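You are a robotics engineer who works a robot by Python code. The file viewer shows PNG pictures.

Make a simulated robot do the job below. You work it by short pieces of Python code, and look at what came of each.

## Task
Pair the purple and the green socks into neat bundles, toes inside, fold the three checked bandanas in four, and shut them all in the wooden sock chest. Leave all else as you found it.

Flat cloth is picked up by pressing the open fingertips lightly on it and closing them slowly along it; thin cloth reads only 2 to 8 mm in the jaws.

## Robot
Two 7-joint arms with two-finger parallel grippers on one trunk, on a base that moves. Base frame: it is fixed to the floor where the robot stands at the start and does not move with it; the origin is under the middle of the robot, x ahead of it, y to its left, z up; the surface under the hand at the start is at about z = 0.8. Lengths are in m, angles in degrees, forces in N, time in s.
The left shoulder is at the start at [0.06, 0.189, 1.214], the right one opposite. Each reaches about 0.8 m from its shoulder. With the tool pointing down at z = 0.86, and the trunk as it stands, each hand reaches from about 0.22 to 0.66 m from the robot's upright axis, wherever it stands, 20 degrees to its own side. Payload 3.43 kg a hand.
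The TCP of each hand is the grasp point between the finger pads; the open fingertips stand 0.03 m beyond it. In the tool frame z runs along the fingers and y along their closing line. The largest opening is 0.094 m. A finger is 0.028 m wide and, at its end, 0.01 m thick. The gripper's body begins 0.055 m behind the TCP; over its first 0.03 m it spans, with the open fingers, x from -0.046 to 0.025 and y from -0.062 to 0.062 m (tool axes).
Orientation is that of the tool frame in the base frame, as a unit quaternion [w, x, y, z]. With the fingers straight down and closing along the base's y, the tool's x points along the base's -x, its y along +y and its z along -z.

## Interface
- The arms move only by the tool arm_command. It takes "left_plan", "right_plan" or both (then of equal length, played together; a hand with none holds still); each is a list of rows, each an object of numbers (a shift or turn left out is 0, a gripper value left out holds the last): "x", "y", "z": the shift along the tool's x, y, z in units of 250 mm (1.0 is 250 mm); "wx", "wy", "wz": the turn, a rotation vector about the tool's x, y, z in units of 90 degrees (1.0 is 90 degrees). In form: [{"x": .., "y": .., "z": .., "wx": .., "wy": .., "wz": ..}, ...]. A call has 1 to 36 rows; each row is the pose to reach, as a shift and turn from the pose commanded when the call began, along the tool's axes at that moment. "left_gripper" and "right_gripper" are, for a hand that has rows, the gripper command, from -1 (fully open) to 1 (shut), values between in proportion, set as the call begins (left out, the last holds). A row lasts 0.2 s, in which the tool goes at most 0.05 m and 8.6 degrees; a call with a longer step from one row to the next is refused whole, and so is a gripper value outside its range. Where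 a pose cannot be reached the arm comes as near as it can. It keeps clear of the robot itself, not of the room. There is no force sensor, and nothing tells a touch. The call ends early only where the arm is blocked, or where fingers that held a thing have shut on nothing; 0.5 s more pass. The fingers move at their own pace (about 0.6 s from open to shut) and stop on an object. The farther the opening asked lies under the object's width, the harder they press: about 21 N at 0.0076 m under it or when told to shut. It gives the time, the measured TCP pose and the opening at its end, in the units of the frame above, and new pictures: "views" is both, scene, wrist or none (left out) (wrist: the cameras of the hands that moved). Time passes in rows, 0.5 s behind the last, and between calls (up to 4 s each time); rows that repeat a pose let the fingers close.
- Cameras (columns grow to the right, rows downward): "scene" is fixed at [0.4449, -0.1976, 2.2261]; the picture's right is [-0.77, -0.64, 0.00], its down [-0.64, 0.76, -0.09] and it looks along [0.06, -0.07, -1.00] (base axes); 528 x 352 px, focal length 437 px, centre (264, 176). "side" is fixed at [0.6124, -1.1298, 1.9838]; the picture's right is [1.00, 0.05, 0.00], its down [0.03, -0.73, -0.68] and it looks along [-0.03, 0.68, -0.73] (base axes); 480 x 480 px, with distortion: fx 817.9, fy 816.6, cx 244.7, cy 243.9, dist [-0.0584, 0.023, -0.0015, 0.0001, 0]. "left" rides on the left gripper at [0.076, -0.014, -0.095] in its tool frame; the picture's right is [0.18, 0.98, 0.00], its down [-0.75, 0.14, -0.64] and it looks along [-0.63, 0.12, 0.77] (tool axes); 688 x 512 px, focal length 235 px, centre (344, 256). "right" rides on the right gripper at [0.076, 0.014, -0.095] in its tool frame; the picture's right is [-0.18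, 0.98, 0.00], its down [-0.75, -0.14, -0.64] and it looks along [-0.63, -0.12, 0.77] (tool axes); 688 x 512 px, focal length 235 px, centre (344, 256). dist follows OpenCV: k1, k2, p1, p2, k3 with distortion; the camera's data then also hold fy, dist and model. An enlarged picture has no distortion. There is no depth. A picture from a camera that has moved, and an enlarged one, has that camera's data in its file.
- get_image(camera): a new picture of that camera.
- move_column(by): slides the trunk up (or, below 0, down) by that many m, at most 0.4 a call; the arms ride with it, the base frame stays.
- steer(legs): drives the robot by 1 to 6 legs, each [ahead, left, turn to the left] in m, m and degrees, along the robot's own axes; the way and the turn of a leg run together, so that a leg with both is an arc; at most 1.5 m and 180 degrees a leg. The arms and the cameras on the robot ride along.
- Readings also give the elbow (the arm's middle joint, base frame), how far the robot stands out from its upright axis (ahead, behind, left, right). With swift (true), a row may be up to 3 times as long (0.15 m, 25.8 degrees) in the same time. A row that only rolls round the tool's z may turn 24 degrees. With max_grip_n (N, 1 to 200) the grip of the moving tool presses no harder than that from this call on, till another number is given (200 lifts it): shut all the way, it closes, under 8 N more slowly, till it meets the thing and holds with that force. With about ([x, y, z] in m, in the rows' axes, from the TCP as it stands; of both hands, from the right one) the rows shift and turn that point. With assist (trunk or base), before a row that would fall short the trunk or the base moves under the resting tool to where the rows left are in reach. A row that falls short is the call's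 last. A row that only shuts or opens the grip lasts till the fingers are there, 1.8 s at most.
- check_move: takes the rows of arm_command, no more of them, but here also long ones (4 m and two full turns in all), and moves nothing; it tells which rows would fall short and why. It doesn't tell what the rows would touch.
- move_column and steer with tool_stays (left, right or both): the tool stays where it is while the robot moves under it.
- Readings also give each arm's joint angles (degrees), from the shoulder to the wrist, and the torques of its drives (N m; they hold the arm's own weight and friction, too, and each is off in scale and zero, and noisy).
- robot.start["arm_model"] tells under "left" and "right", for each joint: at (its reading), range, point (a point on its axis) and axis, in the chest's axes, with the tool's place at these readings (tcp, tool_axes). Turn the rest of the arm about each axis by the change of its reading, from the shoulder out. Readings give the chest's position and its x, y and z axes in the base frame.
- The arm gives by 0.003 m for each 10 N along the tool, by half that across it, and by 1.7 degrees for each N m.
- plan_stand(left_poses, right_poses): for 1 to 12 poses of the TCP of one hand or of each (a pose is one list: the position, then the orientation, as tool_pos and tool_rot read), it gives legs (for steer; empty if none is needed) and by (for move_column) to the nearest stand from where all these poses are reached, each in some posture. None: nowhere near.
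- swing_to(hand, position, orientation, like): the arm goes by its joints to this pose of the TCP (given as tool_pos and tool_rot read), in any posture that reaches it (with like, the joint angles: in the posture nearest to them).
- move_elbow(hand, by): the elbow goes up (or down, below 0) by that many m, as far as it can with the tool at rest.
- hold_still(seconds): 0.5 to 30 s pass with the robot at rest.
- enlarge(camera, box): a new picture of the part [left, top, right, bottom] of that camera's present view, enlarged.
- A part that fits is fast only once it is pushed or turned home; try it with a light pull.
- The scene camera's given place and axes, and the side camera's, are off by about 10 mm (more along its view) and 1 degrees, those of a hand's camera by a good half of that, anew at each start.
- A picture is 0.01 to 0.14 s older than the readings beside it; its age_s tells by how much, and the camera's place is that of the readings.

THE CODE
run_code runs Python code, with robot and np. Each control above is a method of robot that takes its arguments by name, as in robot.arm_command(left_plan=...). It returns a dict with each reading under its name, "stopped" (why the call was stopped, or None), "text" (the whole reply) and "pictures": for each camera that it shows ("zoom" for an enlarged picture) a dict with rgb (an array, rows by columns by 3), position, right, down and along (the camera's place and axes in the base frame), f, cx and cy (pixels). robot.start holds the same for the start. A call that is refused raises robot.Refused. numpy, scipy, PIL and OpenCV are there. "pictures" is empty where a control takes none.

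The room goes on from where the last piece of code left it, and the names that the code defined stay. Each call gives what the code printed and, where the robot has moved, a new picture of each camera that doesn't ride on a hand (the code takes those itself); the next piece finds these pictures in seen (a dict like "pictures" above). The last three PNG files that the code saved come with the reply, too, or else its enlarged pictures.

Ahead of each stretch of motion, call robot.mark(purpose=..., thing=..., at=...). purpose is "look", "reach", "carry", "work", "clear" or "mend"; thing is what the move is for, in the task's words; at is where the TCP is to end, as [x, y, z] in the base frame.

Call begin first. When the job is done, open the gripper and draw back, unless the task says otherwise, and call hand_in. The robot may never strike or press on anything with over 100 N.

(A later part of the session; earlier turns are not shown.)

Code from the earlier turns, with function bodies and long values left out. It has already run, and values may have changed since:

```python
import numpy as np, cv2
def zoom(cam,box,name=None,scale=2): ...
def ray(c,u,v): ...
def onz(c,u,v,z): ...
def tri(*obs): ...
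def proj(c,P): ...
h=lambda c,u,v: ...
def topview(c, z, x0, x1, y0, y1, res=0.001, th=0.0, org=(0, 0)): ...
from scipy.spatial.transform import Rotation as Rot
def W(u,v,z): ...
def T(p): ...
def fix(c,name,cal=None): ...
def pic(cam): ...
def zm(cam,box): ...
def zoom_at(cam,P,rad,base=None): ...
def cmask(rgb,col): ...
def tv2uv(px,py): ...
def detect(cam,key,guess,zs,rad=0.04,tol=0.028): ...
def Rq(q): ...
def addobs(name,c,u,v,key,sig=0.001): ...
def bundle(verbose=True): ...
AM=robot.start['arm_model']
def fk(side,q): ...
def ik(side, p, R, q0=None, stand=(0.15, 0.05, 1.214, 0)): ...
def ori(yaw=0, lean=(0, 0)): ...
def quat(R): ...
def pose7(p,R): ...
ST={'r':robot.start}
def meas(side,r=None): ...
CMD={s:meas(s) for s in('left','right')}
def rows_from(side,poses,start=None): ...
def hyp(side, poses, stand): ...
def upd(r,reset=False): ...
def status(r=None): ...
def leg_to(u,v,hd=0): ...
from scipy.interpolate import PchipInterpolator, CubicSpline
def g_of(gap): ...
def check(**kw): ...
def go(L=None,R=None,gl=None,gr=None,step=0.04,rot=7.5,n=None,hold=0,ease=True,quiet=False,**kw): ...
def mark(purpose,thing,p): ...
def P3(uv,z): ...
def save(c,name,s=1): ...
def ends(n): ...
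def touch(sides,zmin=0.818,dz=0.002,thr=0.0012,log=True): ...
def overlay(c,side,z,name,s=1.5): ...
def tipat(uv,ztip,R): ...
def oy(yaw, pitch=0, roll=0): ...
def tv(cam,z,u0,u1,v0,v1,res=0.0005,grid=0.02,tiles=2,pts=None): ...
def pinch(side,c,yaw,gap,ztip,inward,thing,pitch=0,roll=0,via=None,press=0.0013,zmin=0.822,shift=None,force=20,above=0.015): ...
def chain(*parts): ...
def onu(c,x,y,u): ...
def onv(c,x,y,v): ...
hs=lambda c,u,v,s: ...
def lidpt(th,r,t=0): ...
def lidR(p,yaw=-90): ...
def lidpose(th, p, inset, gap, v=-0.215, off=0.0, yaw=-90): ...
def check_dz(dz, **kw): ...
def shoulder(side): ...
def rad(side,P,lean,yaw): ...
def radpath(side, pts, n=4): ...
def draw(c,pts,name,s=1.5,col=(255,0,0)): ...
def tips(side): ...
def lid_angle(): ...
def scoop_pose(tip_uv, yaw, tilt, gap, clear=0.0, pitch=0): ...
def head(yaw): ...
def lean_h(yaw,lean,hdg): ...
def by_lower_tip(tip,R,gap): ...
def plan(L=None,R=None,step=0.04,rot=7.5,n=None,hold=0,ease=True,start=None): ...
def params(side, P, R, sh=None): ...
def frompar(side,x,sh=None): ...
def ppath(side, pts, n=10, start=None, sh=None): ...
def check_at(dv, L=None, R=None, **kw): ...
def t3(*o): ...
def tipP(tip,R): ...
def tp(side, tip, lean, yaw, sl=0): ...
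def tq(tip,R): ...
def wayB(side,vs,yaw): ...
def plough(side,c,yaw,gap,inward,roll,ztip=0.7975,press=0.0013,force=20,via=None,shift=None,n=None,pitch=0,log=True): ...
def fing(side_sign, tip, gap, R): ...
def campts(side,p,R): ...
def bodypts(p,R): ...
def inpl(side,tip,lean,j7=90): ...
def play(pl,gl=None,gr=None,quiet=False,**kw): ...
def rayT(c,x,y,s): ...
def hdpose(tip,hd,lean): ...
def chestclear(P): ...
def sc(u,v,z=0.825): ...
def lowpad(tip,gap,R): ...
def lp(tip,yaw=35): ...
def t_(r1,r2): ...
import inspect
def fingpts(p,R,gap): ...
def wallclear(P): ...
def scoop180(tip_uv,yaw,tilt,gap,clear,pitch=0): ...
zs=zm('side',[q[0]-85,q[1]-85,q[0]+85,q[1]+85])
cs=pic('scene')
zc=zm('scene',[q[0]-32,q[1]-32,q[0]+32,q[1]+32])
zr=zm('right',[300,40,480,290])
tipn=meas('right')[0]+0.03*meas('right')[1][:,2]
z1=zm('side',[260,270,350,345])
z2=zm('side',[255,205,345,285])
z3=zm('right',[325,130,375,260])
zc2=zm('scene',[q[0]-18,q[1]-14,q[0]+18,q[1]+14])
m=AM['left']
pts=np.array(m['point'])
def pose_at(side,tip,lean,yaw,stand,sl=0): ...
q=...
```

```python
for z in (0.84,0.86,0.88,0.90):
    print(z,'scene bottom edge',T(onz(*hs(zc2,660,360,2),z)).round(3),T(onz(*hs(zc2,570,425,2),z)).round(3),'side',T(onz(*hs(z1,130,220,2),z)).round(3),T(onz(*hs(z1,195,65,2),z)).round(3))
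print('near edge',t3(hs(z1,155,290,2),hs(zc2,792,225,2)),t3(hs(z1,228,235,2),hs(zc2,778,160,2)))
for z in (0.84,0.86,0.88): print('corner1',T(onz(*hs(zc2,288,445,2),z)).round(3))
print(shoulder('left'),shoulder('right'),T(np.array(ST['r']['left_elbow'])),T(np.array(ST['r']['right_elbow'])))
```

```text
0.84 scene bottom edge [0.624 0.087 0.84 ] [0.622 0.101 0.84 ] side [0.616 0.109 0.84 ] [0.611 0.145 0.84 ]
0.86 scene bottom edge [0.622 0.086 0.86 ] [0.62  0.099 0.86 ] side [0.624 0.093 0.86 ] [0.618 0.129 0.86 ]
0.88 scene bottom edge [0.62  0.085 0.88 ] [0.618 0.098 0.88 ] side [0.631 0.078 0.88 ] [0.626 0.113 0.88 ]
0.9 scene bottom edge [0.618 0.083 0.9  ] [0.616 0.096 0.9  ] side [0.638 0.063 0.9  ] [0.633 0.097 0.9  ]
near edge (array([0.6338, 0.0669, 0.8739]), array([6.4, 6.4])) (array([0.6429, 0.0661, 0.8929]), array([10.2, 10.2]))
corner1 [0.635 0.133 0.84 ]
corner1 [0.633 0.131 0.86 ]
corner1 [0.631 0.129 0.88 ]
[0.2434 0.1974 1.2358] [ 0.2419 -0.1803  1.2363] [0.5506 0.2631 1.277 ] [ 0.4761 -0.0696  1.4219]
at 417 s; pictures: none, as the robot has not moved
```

```python
Rw=[tq((0.72,0.09,1.09),oy(180,-2,-21))]
Lpts=[inpl('left',(0.68,0.27,0.90),25,j7=10),inpl('left',(0.615,0.19,0.935),55,j7=0),inpl('left',(0.605,0.137,0.935),68,j7=0)]
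Lw=ppath('left',Lpts)
from scipy.spatial.transform import Slerp
def resamp(start,way,m):
    # resample a pose list into m evenly timed poses
    w=[start]+list(way);P=np.array([a[0] for a in w]);Rr_=Rot.from_matrix(np.array([a[1] for a in w]))
    d=np.r_[0,np.cumsum(np.maximum(1e-6,np.maximum(np.linalg.norm(np.diff(P,axis=0),axis=1)/0.04,np.degrees((Rr_[1:]*Rr_[:-1].inv()).magnitude())/7.5)))]
    t=np.linspace(0,d[-1],m+1)[1:];t[-1]=d[-1]
    return list(zip(PchipInterpolator(d,P)(t),Slerp(d,Rr_)(t).as_matrix()))
Rw2=resamp(CMD['right'],Rw,len(Lw))
t=check(L=Lw,R=Rw2)
q=ST['r']['left_joint angles']
for p_,R_ in Lw[4::5]:
    q,e=ik('left',p_,R_,q,stand=(0.182,0.004,1.236,0));print(p_.round(3),q.round(0),round(e,4),campts('left',p_,R_).min(0).round(3),campts('left',p_,R_).max(0).round(3))
```

```text
15 rows: every row is in reach
[0.706 0.291 0.907] [12. 62.  7. 86.  0. 18. -2.] 0.0 [0.588 0.236 0.978] [0.631 0.282 1.021]
[0.667 0.268 0.927] [ 10.  49.  16. 108.  -1. -18. -10.] 0.0 [0.522 0.227 0.96 ] [0.567 0.271 1.011]
[0.627 0.236 0.943] [  7.  39.  34. 115.  -1. -48.  -7.] 0.0 [0.468 0.196 0.942] [0.518 0.24  0.995]
[0.59  0.19  0.952] [  0.  35.  54. 113.  -1. -77.  -1.] 0.0 [0.428 0.159 0.917] [0.479 0.2   0.966]
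[0.582 0.167 0.951] [ -4.  36.  63. 106.  -1. -86.   0.] 0.0 [0.421 0.142 0.901] [0.474 0.185 0.948]
[0.578 0.142 0.946] [ -8.  39.  68. 100.  -2. -95.  -1.] 0.0 [0.42  0.126 0.883] [0.474 0.173 0.927]
at 417 s; pictures: scene, side
```

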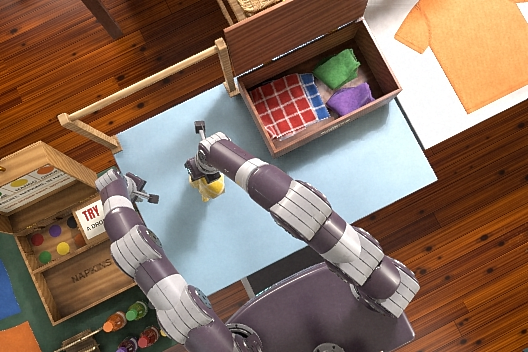

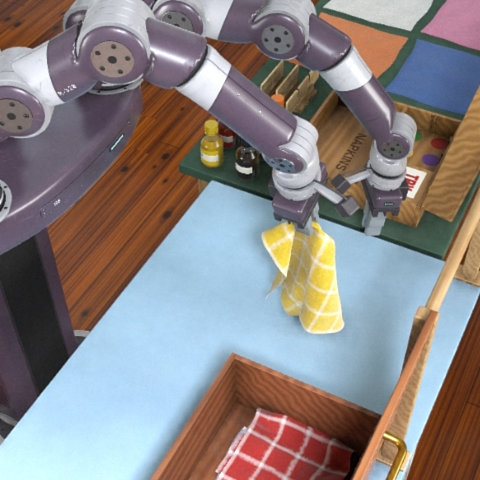

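```python
mark('mend','yellow bandana',Lw[-1][0])
go(L=Lw,R=Rw2,gl=0.035)
cl=pic('left'); save(cl,'a.png',1.5)
cd=pic('side');q=proj(cd,W(0.69,0.11,0.93)); print(q)
zs=zm('side',[q[0]-85,q[1]-85,q[0]+85,q[1]+85]); save(zs,'b.png',2)
cs=pic('scene');q=proj(cs,W(0.68,0.11,0.93))
zc=zm('scene',[q[0]-30,q[1]-22,q[0]+30,q[1]+22]); save(zc,'c.png',2)
```

```text
left pos [0.5772 0.1435 0.9456] err mm [-0.4  2.  -0.6] deg [ 0.2  0.1 -0.2] gap 0.0345 q [-8.1, 43.0, 61.8, 105.3, -1.0, -98.0, -0.8]
right pos [0.7201 0.0776 1.1198] err mm [ 1.  -1.7  1.8] deg [-0.2 -0.1 -0.1] gap 0.012 q [-21.9, 51.3, -8.7, 79.2, -155.9, -50.7, 7.0]
t 420.3 stand [0.1818 0.004 ] 0.0 chest z 1.2333 stopped None
[311.8829 263.5545]
at 422 s; pictures: scene, side, a.png, b.png, c.png
```

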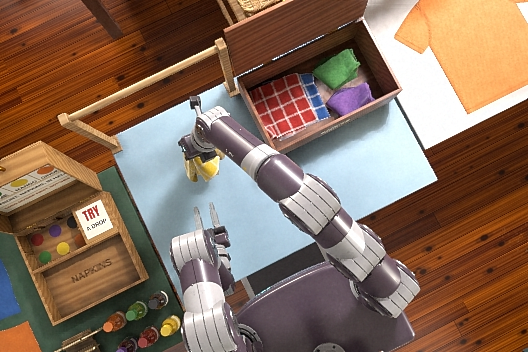

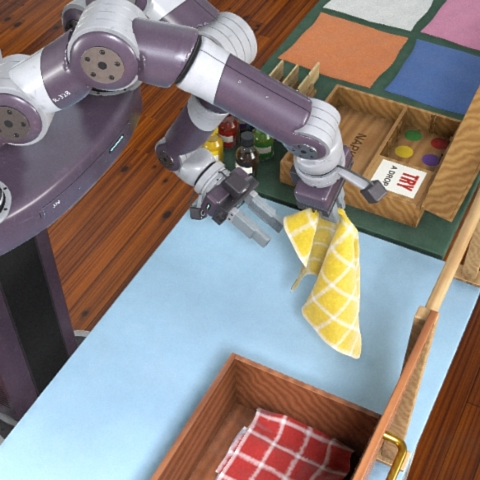

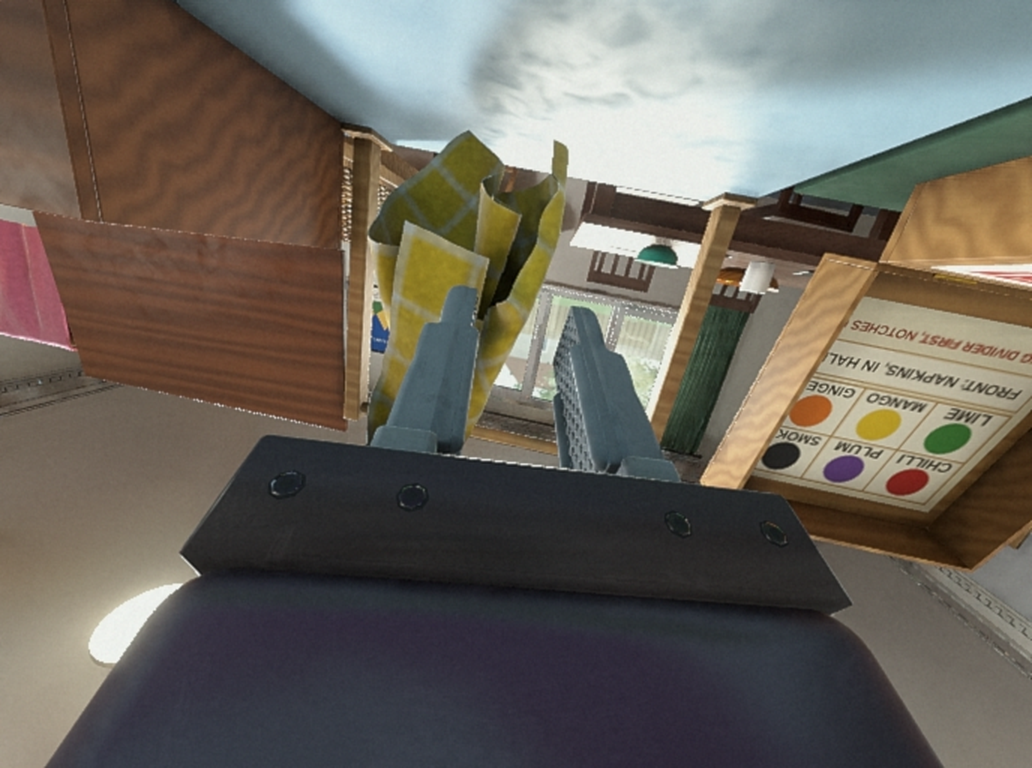

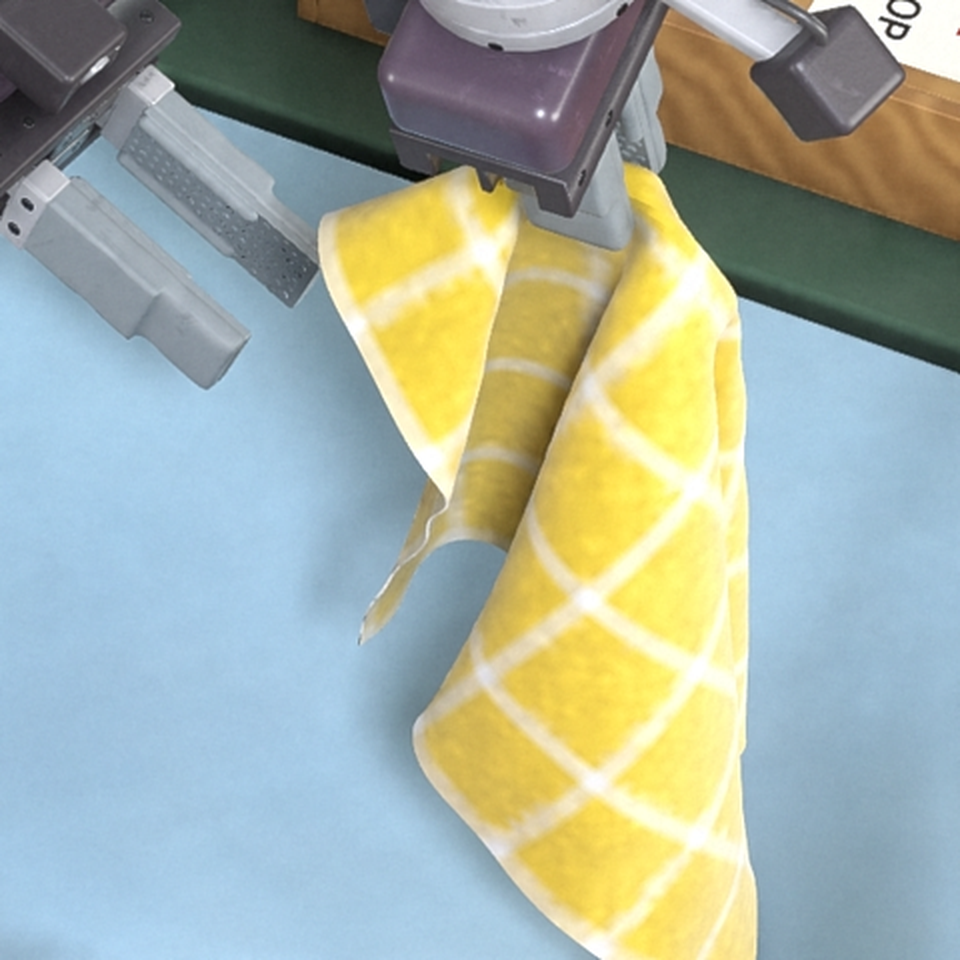

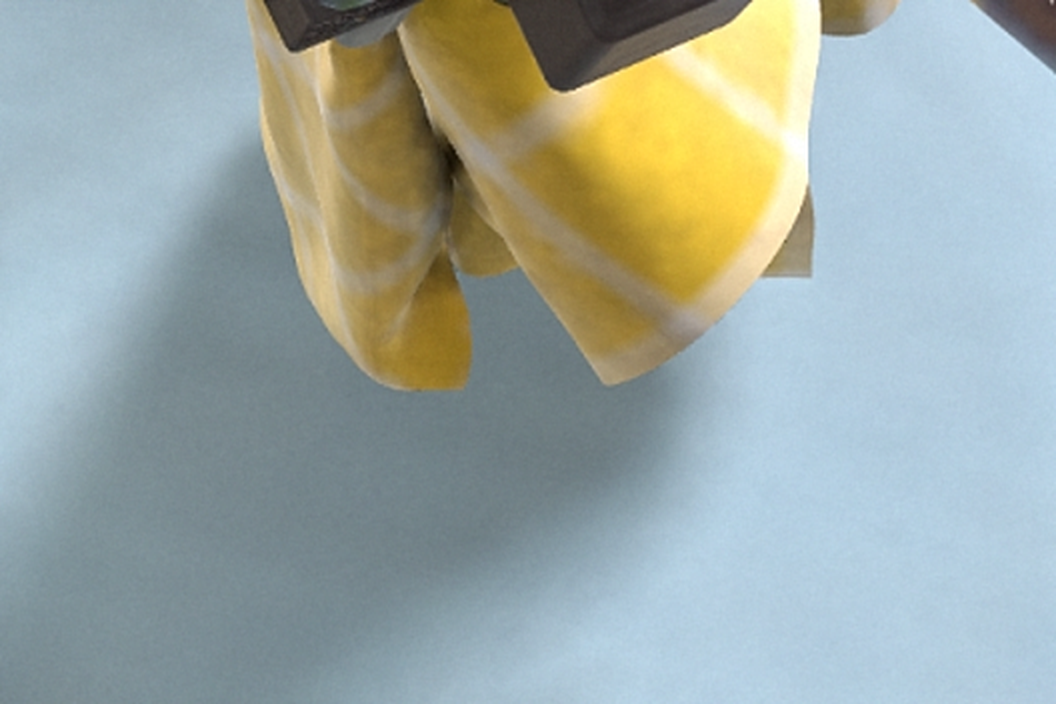

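```python
zl=zm('left',[220,70,410,300]); 
im=np.clip((zl['rgb']/255.)**0.65*255,0,255).astype(np.uint8)
save(im,'a.png',2)
zs2=zm('side',[280,290,380,380]); save(zs2,'b.png',2)
```

```text
at 422 s; pictures: a.png, b.png
```

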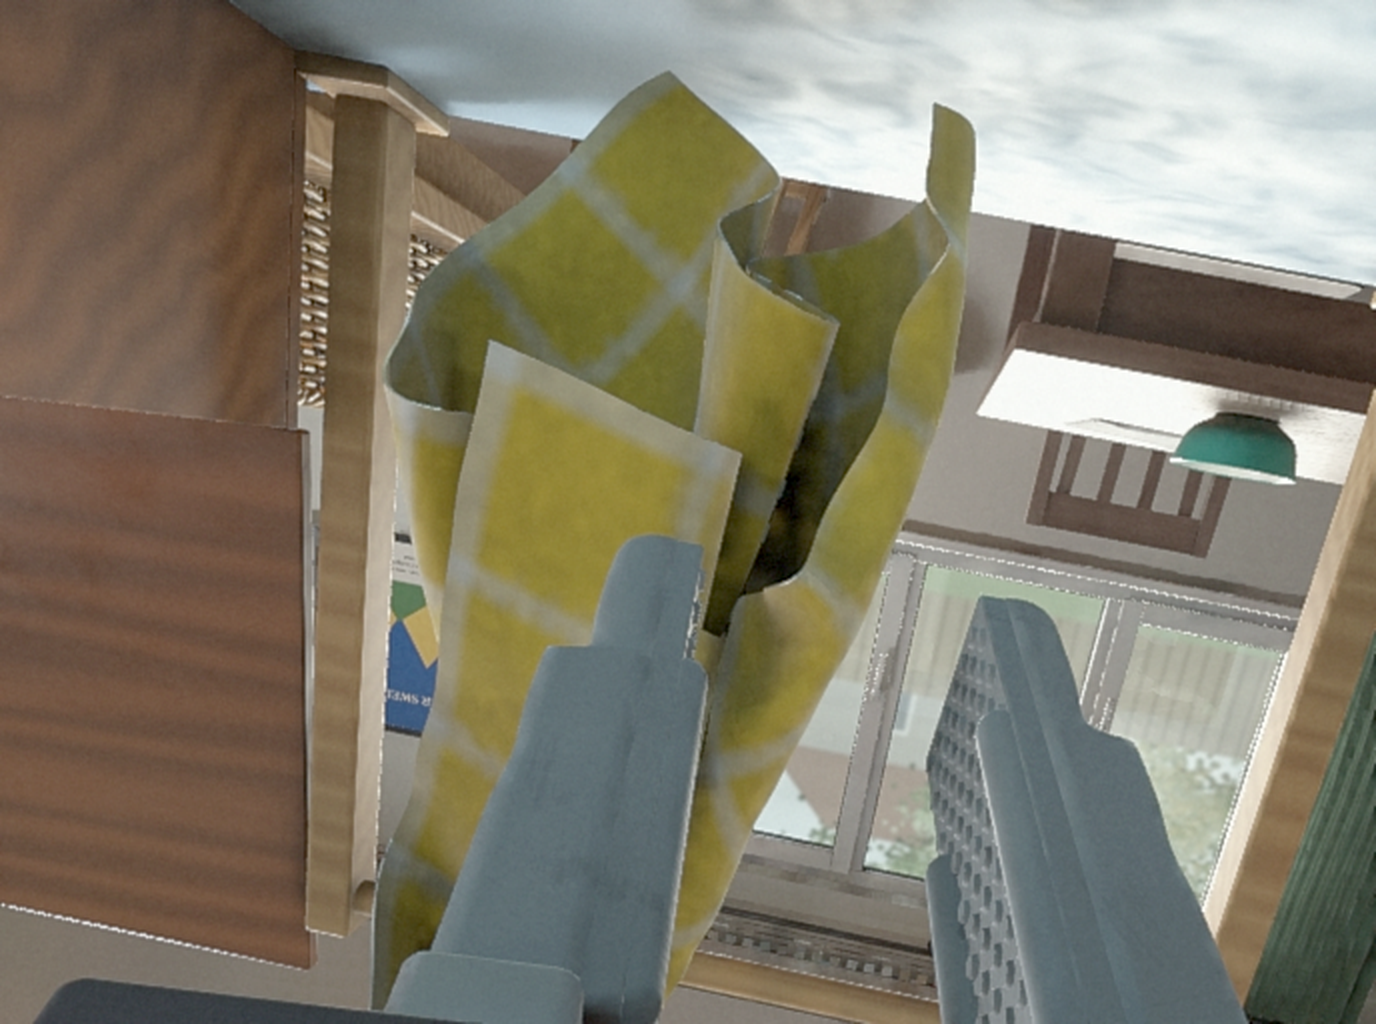

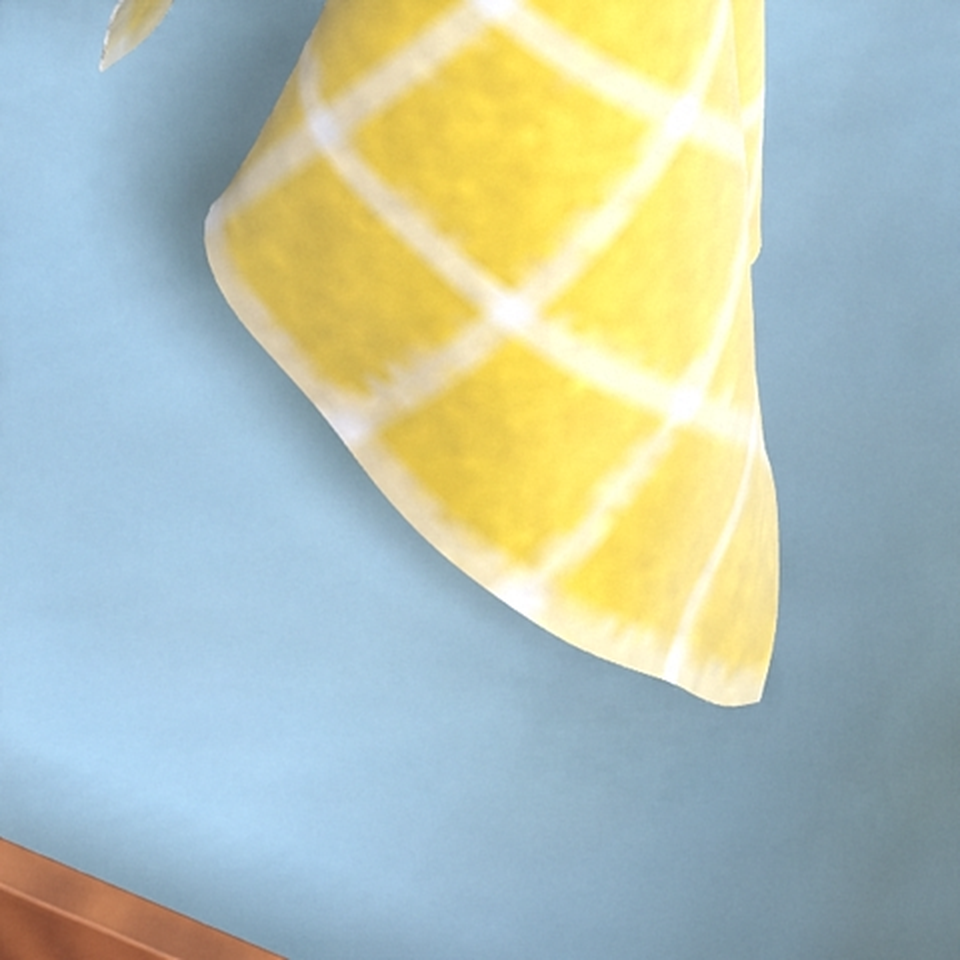

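```python
print('c2 tip',t3(hs(zl,935,103,2),hs(zc,468,388,2)))
print('c2 shoulder',t3(hs(zl,972,130,2),hs(zc,385,385,2)))
print('c2 edge up',t3(hs(zl,927,195,2),hs(zc,462,290,2)))
print('c4',t3(hs(zl,490,342,2),hs(zc,810,276,2),hs(zs,360,642,2)))
print('c3',t3(hs(zl,668,72,2),hs(zs2,760,703,2)))
zl2=zm('left',[335,80,400,170]); save(np.clip((zl2['rgb']/255.)**0.6*255,0,255).astype(np.uint8),'a.png',1.6)
q=proj(cs,W(0.71,0.15,0.84));zc3=zm('scene',[q[0]-14,q[1]-12,q[0]+14,q[1]+12]); save(zc3,'b.png',2)
cr=pic('right');zr=zm('right',[280,40,480,290]); save(zr,'c.png',1.6)
```

```text
c2 tip (array([0.6925, 0.1341, 0.8428]), array([3., 3.]))
c2 shoulder (array([0.6997, 0.145 , 0.8444]), array([0.3, 0.3]))
c2 edge up (array([0.7091, 0.1304, 0.8535]), array([7.5, 7.5]))
c4 (array([0.6749, 0.0601, 0.8989]), array([1.9, 1.2, 0.7]))
c3 (array([0.8149, 0.05  , 0.8083]), array([1.8, 1.8]))
at 422 s; pictures: a.png, b.png, c.png
```

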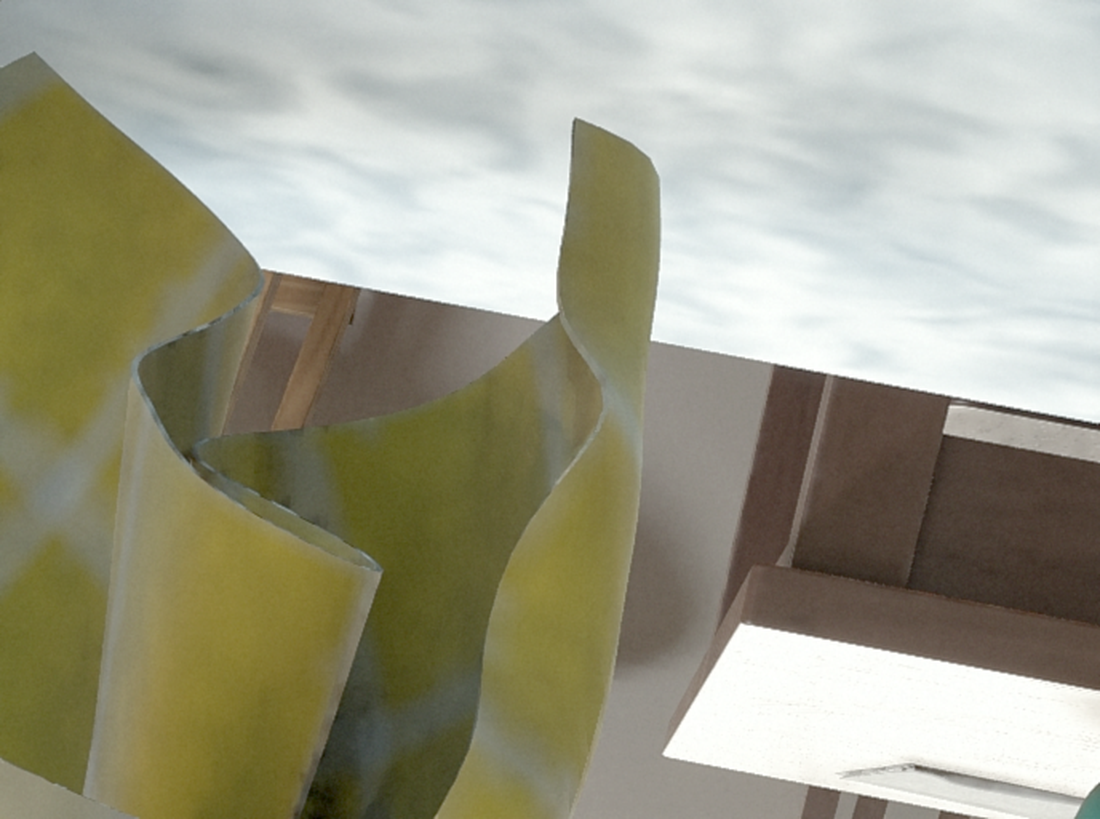

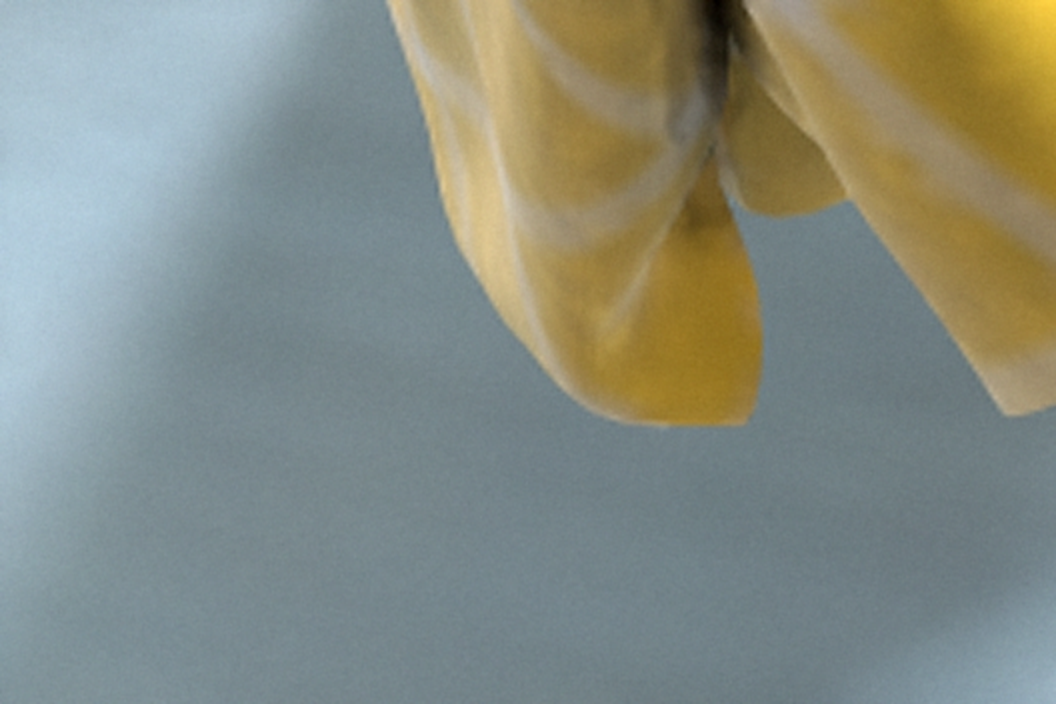

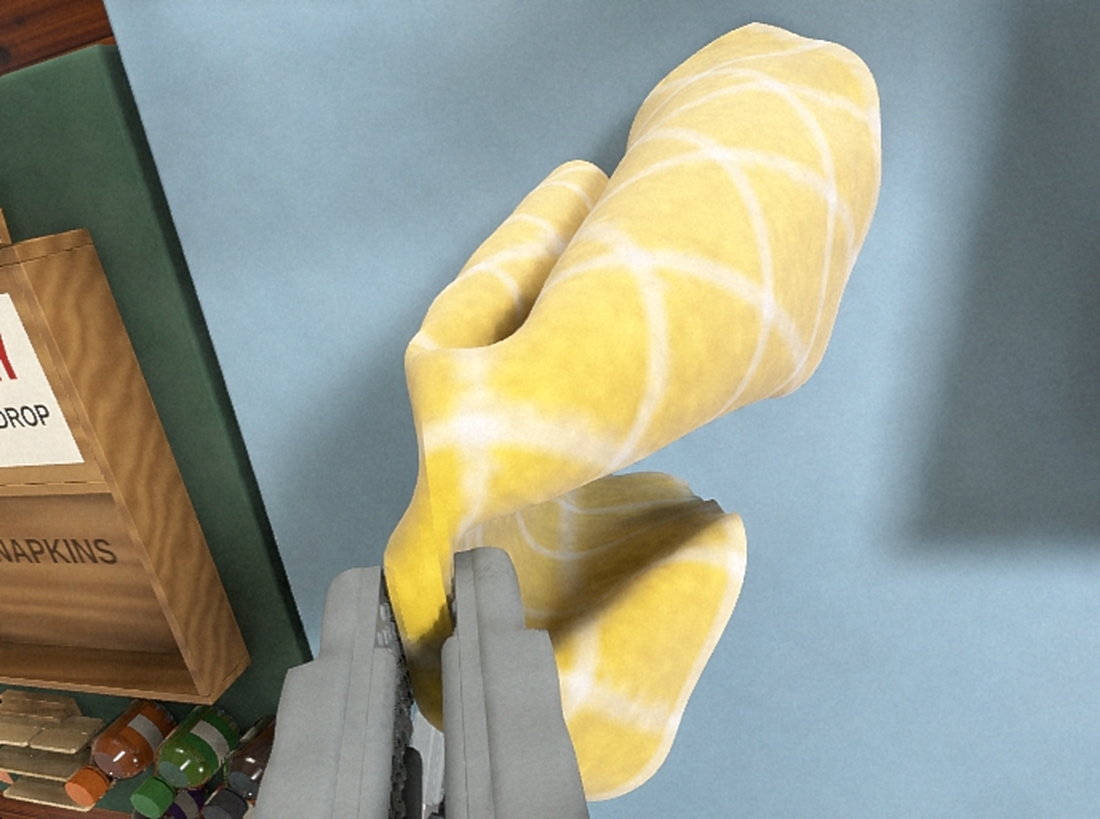

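```python
Rw=[tq((0.72,0.09,1.142),oy(180,-2,-21))]
Lw=ppath('left',[inpl('left',(0.662,0.147,0.922),72,j7=0)])
Rw2=resamp(CMD['right'],Rw,len(Lw))
t=check(L=Lw,R=Rw2); assert 'short' not in t
print(campts('left',*Lw[-1]).min(0))
mark('mend','yellow bandana',Lw[-1][0])
go(L=Lw,R=Rw2,step=0.03)
cl=pic('left'); zl=zm('left',[270,110,430,270]); save(np.clip((zl['rgb']/255.)**0.65*255,0,255).astype(np.uint8),'a.png',1.6)
cs=pic('scene');q=proj(cs,W(0.69,0.14,0.90))
zc=zm('scene',[q[0]-20,q[1]-16,q[0]+20,q[1]+16]); save(zc,'c.png',2)
```

```text
4 rows: every row is in reach
[0.48   0.1289 0.8599]
left pos [0.634  0.1526 0.9306] err mm [ 0.3  2.2 -0.7] deg [-0.2  0.   0.3] gap 0.0345 q [-5.8, 49.1, 57.3, 94.8, -0.6, -93.3, -0.1]
right pos [0.7198 0.0779 1.1716] err mm [ 0.8 -1.3  1.6] deg [-0.3 -0.1 -0.1] gap 0.012 q [-21.9, 48.7, -10.9, 76.2, -158.2, -58.1, 10.9]
t 422.7 stand [0.1818 0.004 ] 0.0 chest z 1.2333 stopped None
at 423 s; pictures: scene, side, a.png, c.png
```

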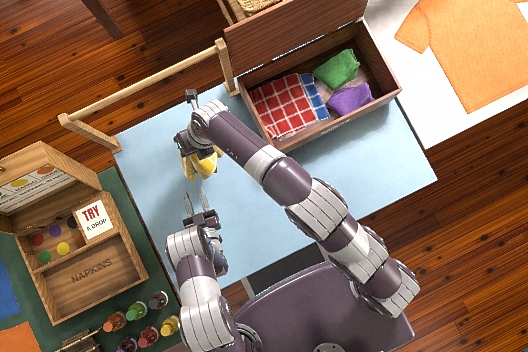

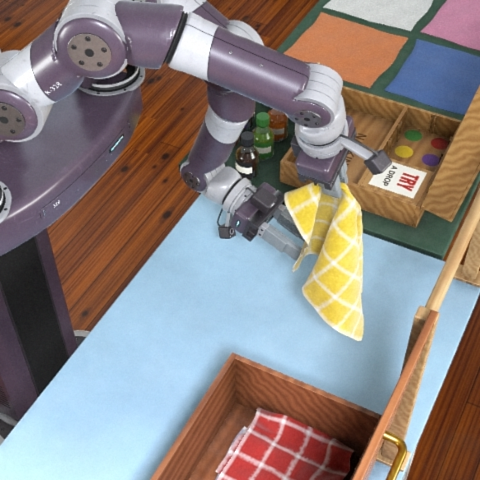

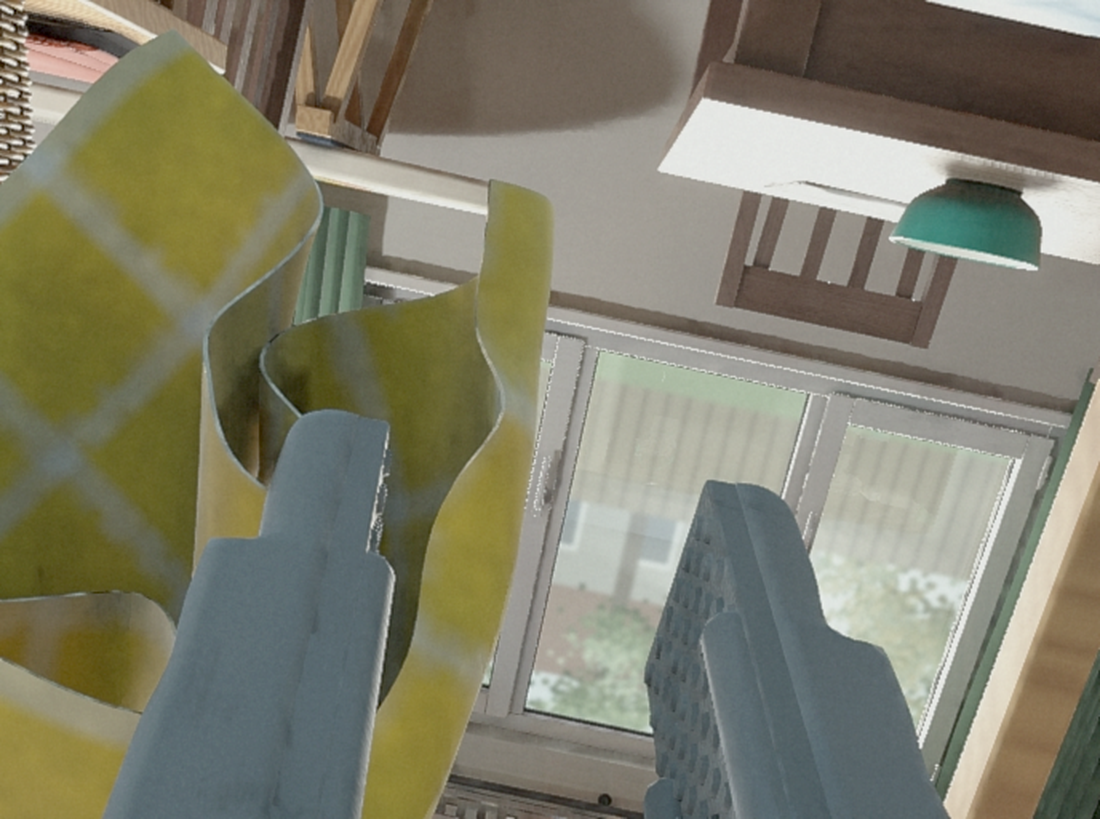

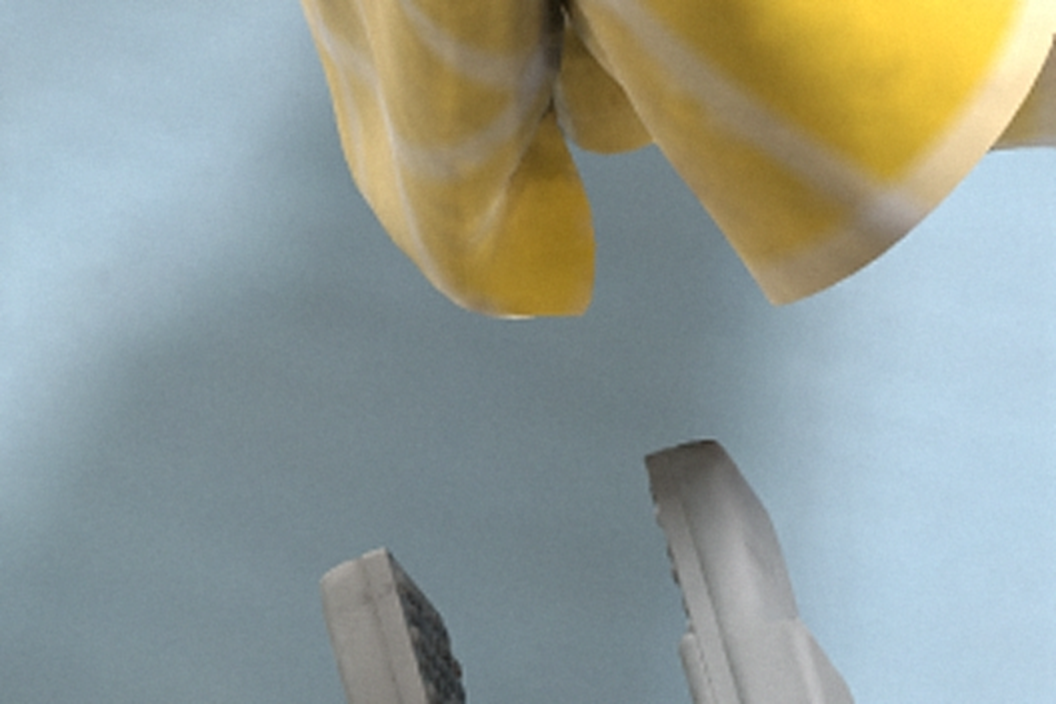

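```python
c2,e=t3(hs(zl,490,180,1.6),hs(zc,584,316,2));print(c2,e)
print('shoulder',t3(hs(zl,552,205,1.6),hs(zc,470,305,2)))
print(np.array(tips('left')).round(4))
for tp_ in tips('left'):
    print(((proj(zl,W(*tp_))+0.5)*1.6).round(0),((proj(zc,W(*tp_))+0.5)*2).round(0))
p,R=meas('left'); print('corner in tool',R.T@(c2-p))
```

```text
[0.6939 0.1346 0.8825] [1.7 1.7]
shoulder (array([0.7018, 0.1453, 0.884 ]), array([0.8, 0.8]))
[[0.6647 0.1318 0.9347]
 [0.6686 0.166  0.9346]
 [0.656  0.1327 0.9081]
 [0.66   0.1669 0.908 ]]
[362. 613.] [625. 471.]
[632. 656.] [379. 560.]
[388. 404.] [676. 547.]
[693. 459.] [435. 633.]
corner in tool [ 0.0267 -0.0109  0.0735]
at 423 s; pictures: none, as the robot has not moved
```

```python
Lw=ppath('left',[inpl('left',(0.683,0.144,0.905),73,j7=0),inpl('left',(0.719,0.1405,0.896),73,j7=0)])
t=check(L=Lw); assert 'short' not in t
mark('mend','yellow bandana',Lw[-1][0])
go(L=Lw,gl=0.028,step=0.022)
zl=zm('left',[270,110,430,270]); save(np.clip((zl['rgb']/255.)**0.65*255,0,255).astype(np.uint8),'a.png',1.4)
cs=pic('scene');q=proj(cs,W(0.70,0.14,0.90))
zc=zm('scene',[q[0]-20,q[1]-16,q[0]+20,q[1]+16]); save(zc,'c.png',1.6)
```

```text
2 rows: every row is in reach
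left pos [0.6909 0.1456 0.9042] err mm [ 0.3  1.7 -0.6] deg [-0.1 -0.1  0.2] gap 0.0285 q [-6.0, 57.2, 51.2, 83.2, -0.4, -84.8, 0.0]
right pos [0.7198 0.0778 1.1715] err mm [ 0.7 -1.5  1.5] deg [-0.3 -0.1 -0.1] gap 0.012 q [-21.9, 48.6, -10.9, 76.2, -158.1, -58.0, 10.9]
t 424.5 stand [0.1818 0.004 ] 0.0 chest z 1.2333 stopped None
at 424 s; pictures: scene, side, a.png, c.png
```

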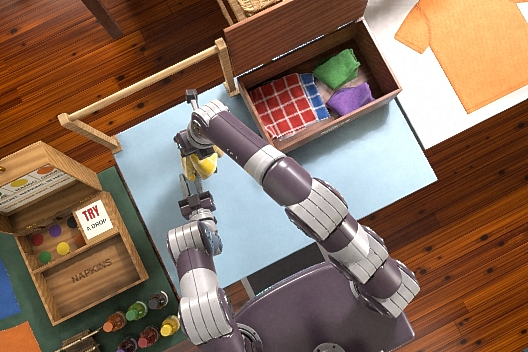

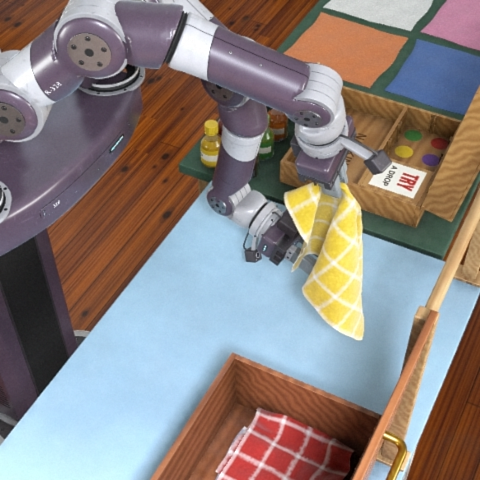

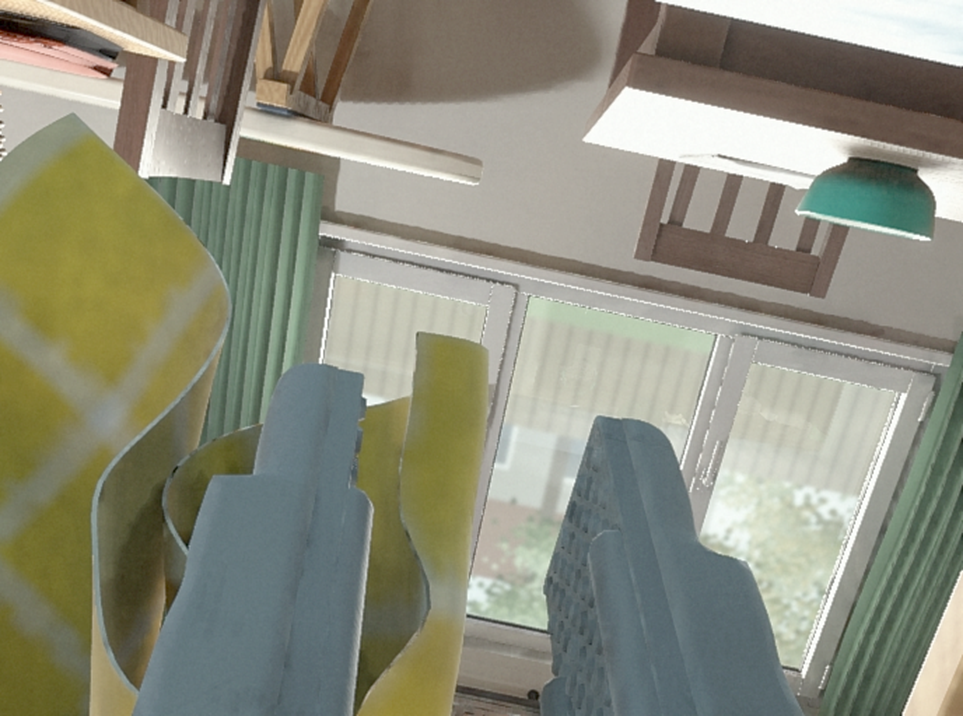

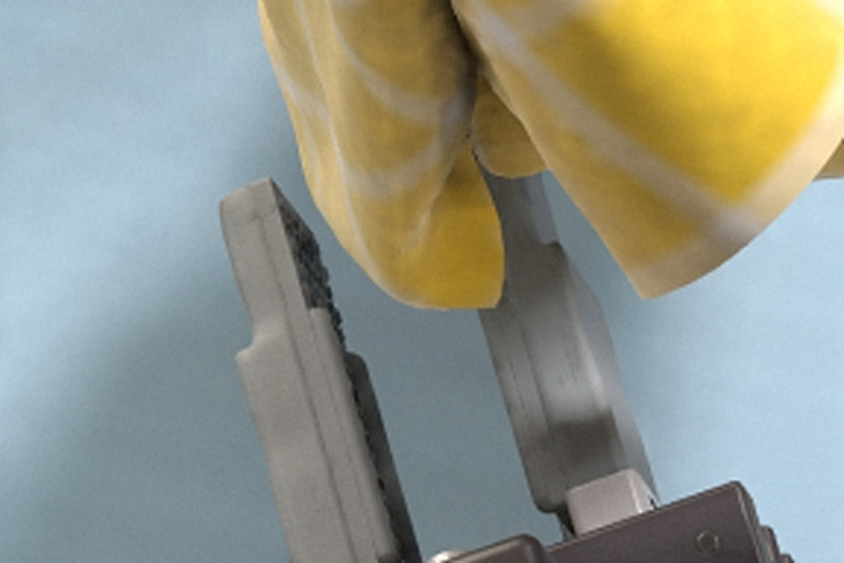

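```python
p0,R0=CMD['left']
mark('mend','yellow bandana',p0)
play({'left':[(p0,R0)]},gl=0.0,max_grip_n=20)
zl=zm('left',[270,110,430,270]); save(np.clip((zl['rgb']/255.)**0.65*255,0,255).astype(np.uint8),'a.png',1.2)
Lw=ppath('left',[inpl('left',(0.70,0.175,0.98),66,j7=25),inpl('left',(0.665,0.185,1.15),58,j7=75)])
Rw=resamp(CMD['right'],[tq((0.70,0.03,1.11),oy(180,-2,-22)),tq((0.675,0.0,1.07),oy(178,-2,-24))],len(Lw))
t=check(L=Lw,R=Rw)
for a,b in zip(Lw[4::5],Rw[4::5]): print(np.linalg.norm((a[0]+0.03*a[1][:,2])-(b[0]+0.03*b[1][:,2])).round(3))
```

```text
left pos [0.6904 0.1455 0.9043] err mm [-0.2  1.6 -0.5] deg [-0.2 -0.1  0. ] gap 0.0017 q [-6.0, 57.1, 51.3, 83.3, -0.4, -84.8, 0.0]
right pos [0.7199 0.0779 1.1713] err mm [ 0.9 -1.4  1.3] deg [-0.3 -0.1 -0.1] gap 0.012 q [-21.9, 48.7, -10.9, 76.2, -158.1, -58.0, 10.9]
t 425.0 stand [0.1818 0.004 ] 0.0 chest z 1.2333 stopped None
12 rows: every row is in reach
0.217
0.194
0.17
0.202
at 425 s; pictures: scene, side, a.png
```

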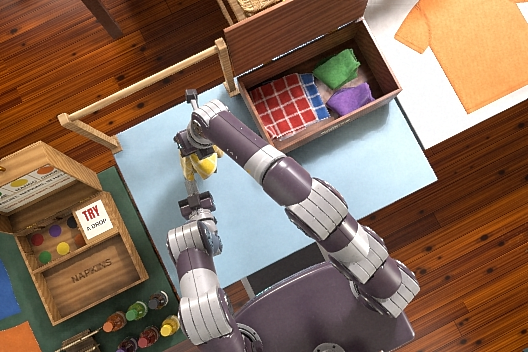

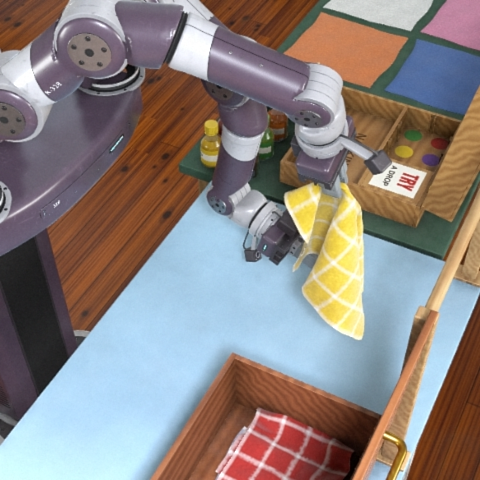

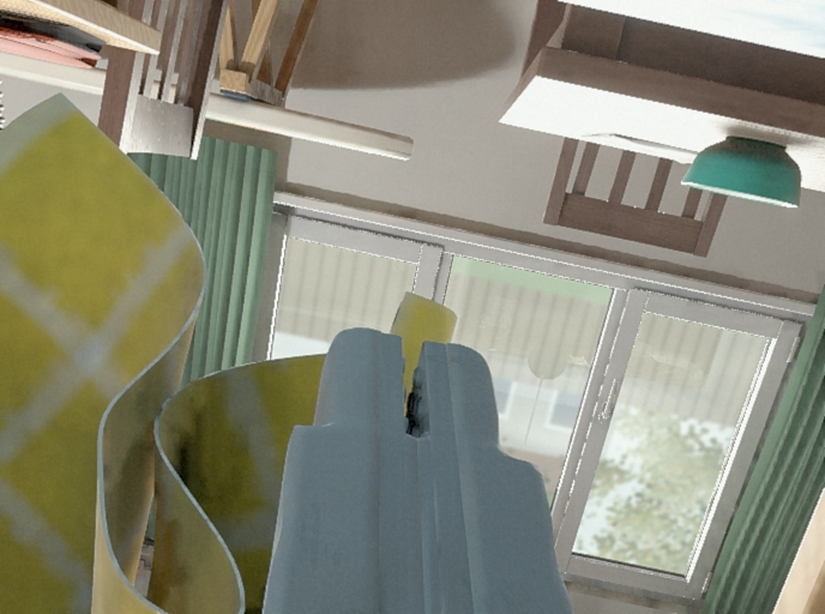

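```python
mark('mend','yellow bandana',Lw[-1][0])
go(L=Lw,R=Rw)
cd=pic('side');q=proj(cd,W(0.68,0.10,1.0))
zs=zm('side',[q[0]-110,q[1]-110,q[0]+110,q[1]+110]); save(zs,'b.png',2)
cl=pic('left'); save(cl,'a.png',1.3)
```

```text
left pos [0.6398 0.1871 1.1655] err mm [ 0.3  1.4 -0.4] deg [ 0.  -0.   0.2] gap 0.0017 q [-1.0, -3.5, 31.4, 131.8, -0.2, -37.7, -75.0]
right pos [ 0.6745 -0.0134  1.0987] err mm [ 0.8 -1.2  1.3] deg [ 0.2 -0.1 -0.2] gap 0.012 q [-11.6, 38.2, -0.6, 100.2, -142.9, -40.4, -15.1]
t 428.4 stand [0.1818 0.004 ] 0.0 chest z 1.2334 stopped None
at 429 s; pictures: scene, side, b.png, a.png
```

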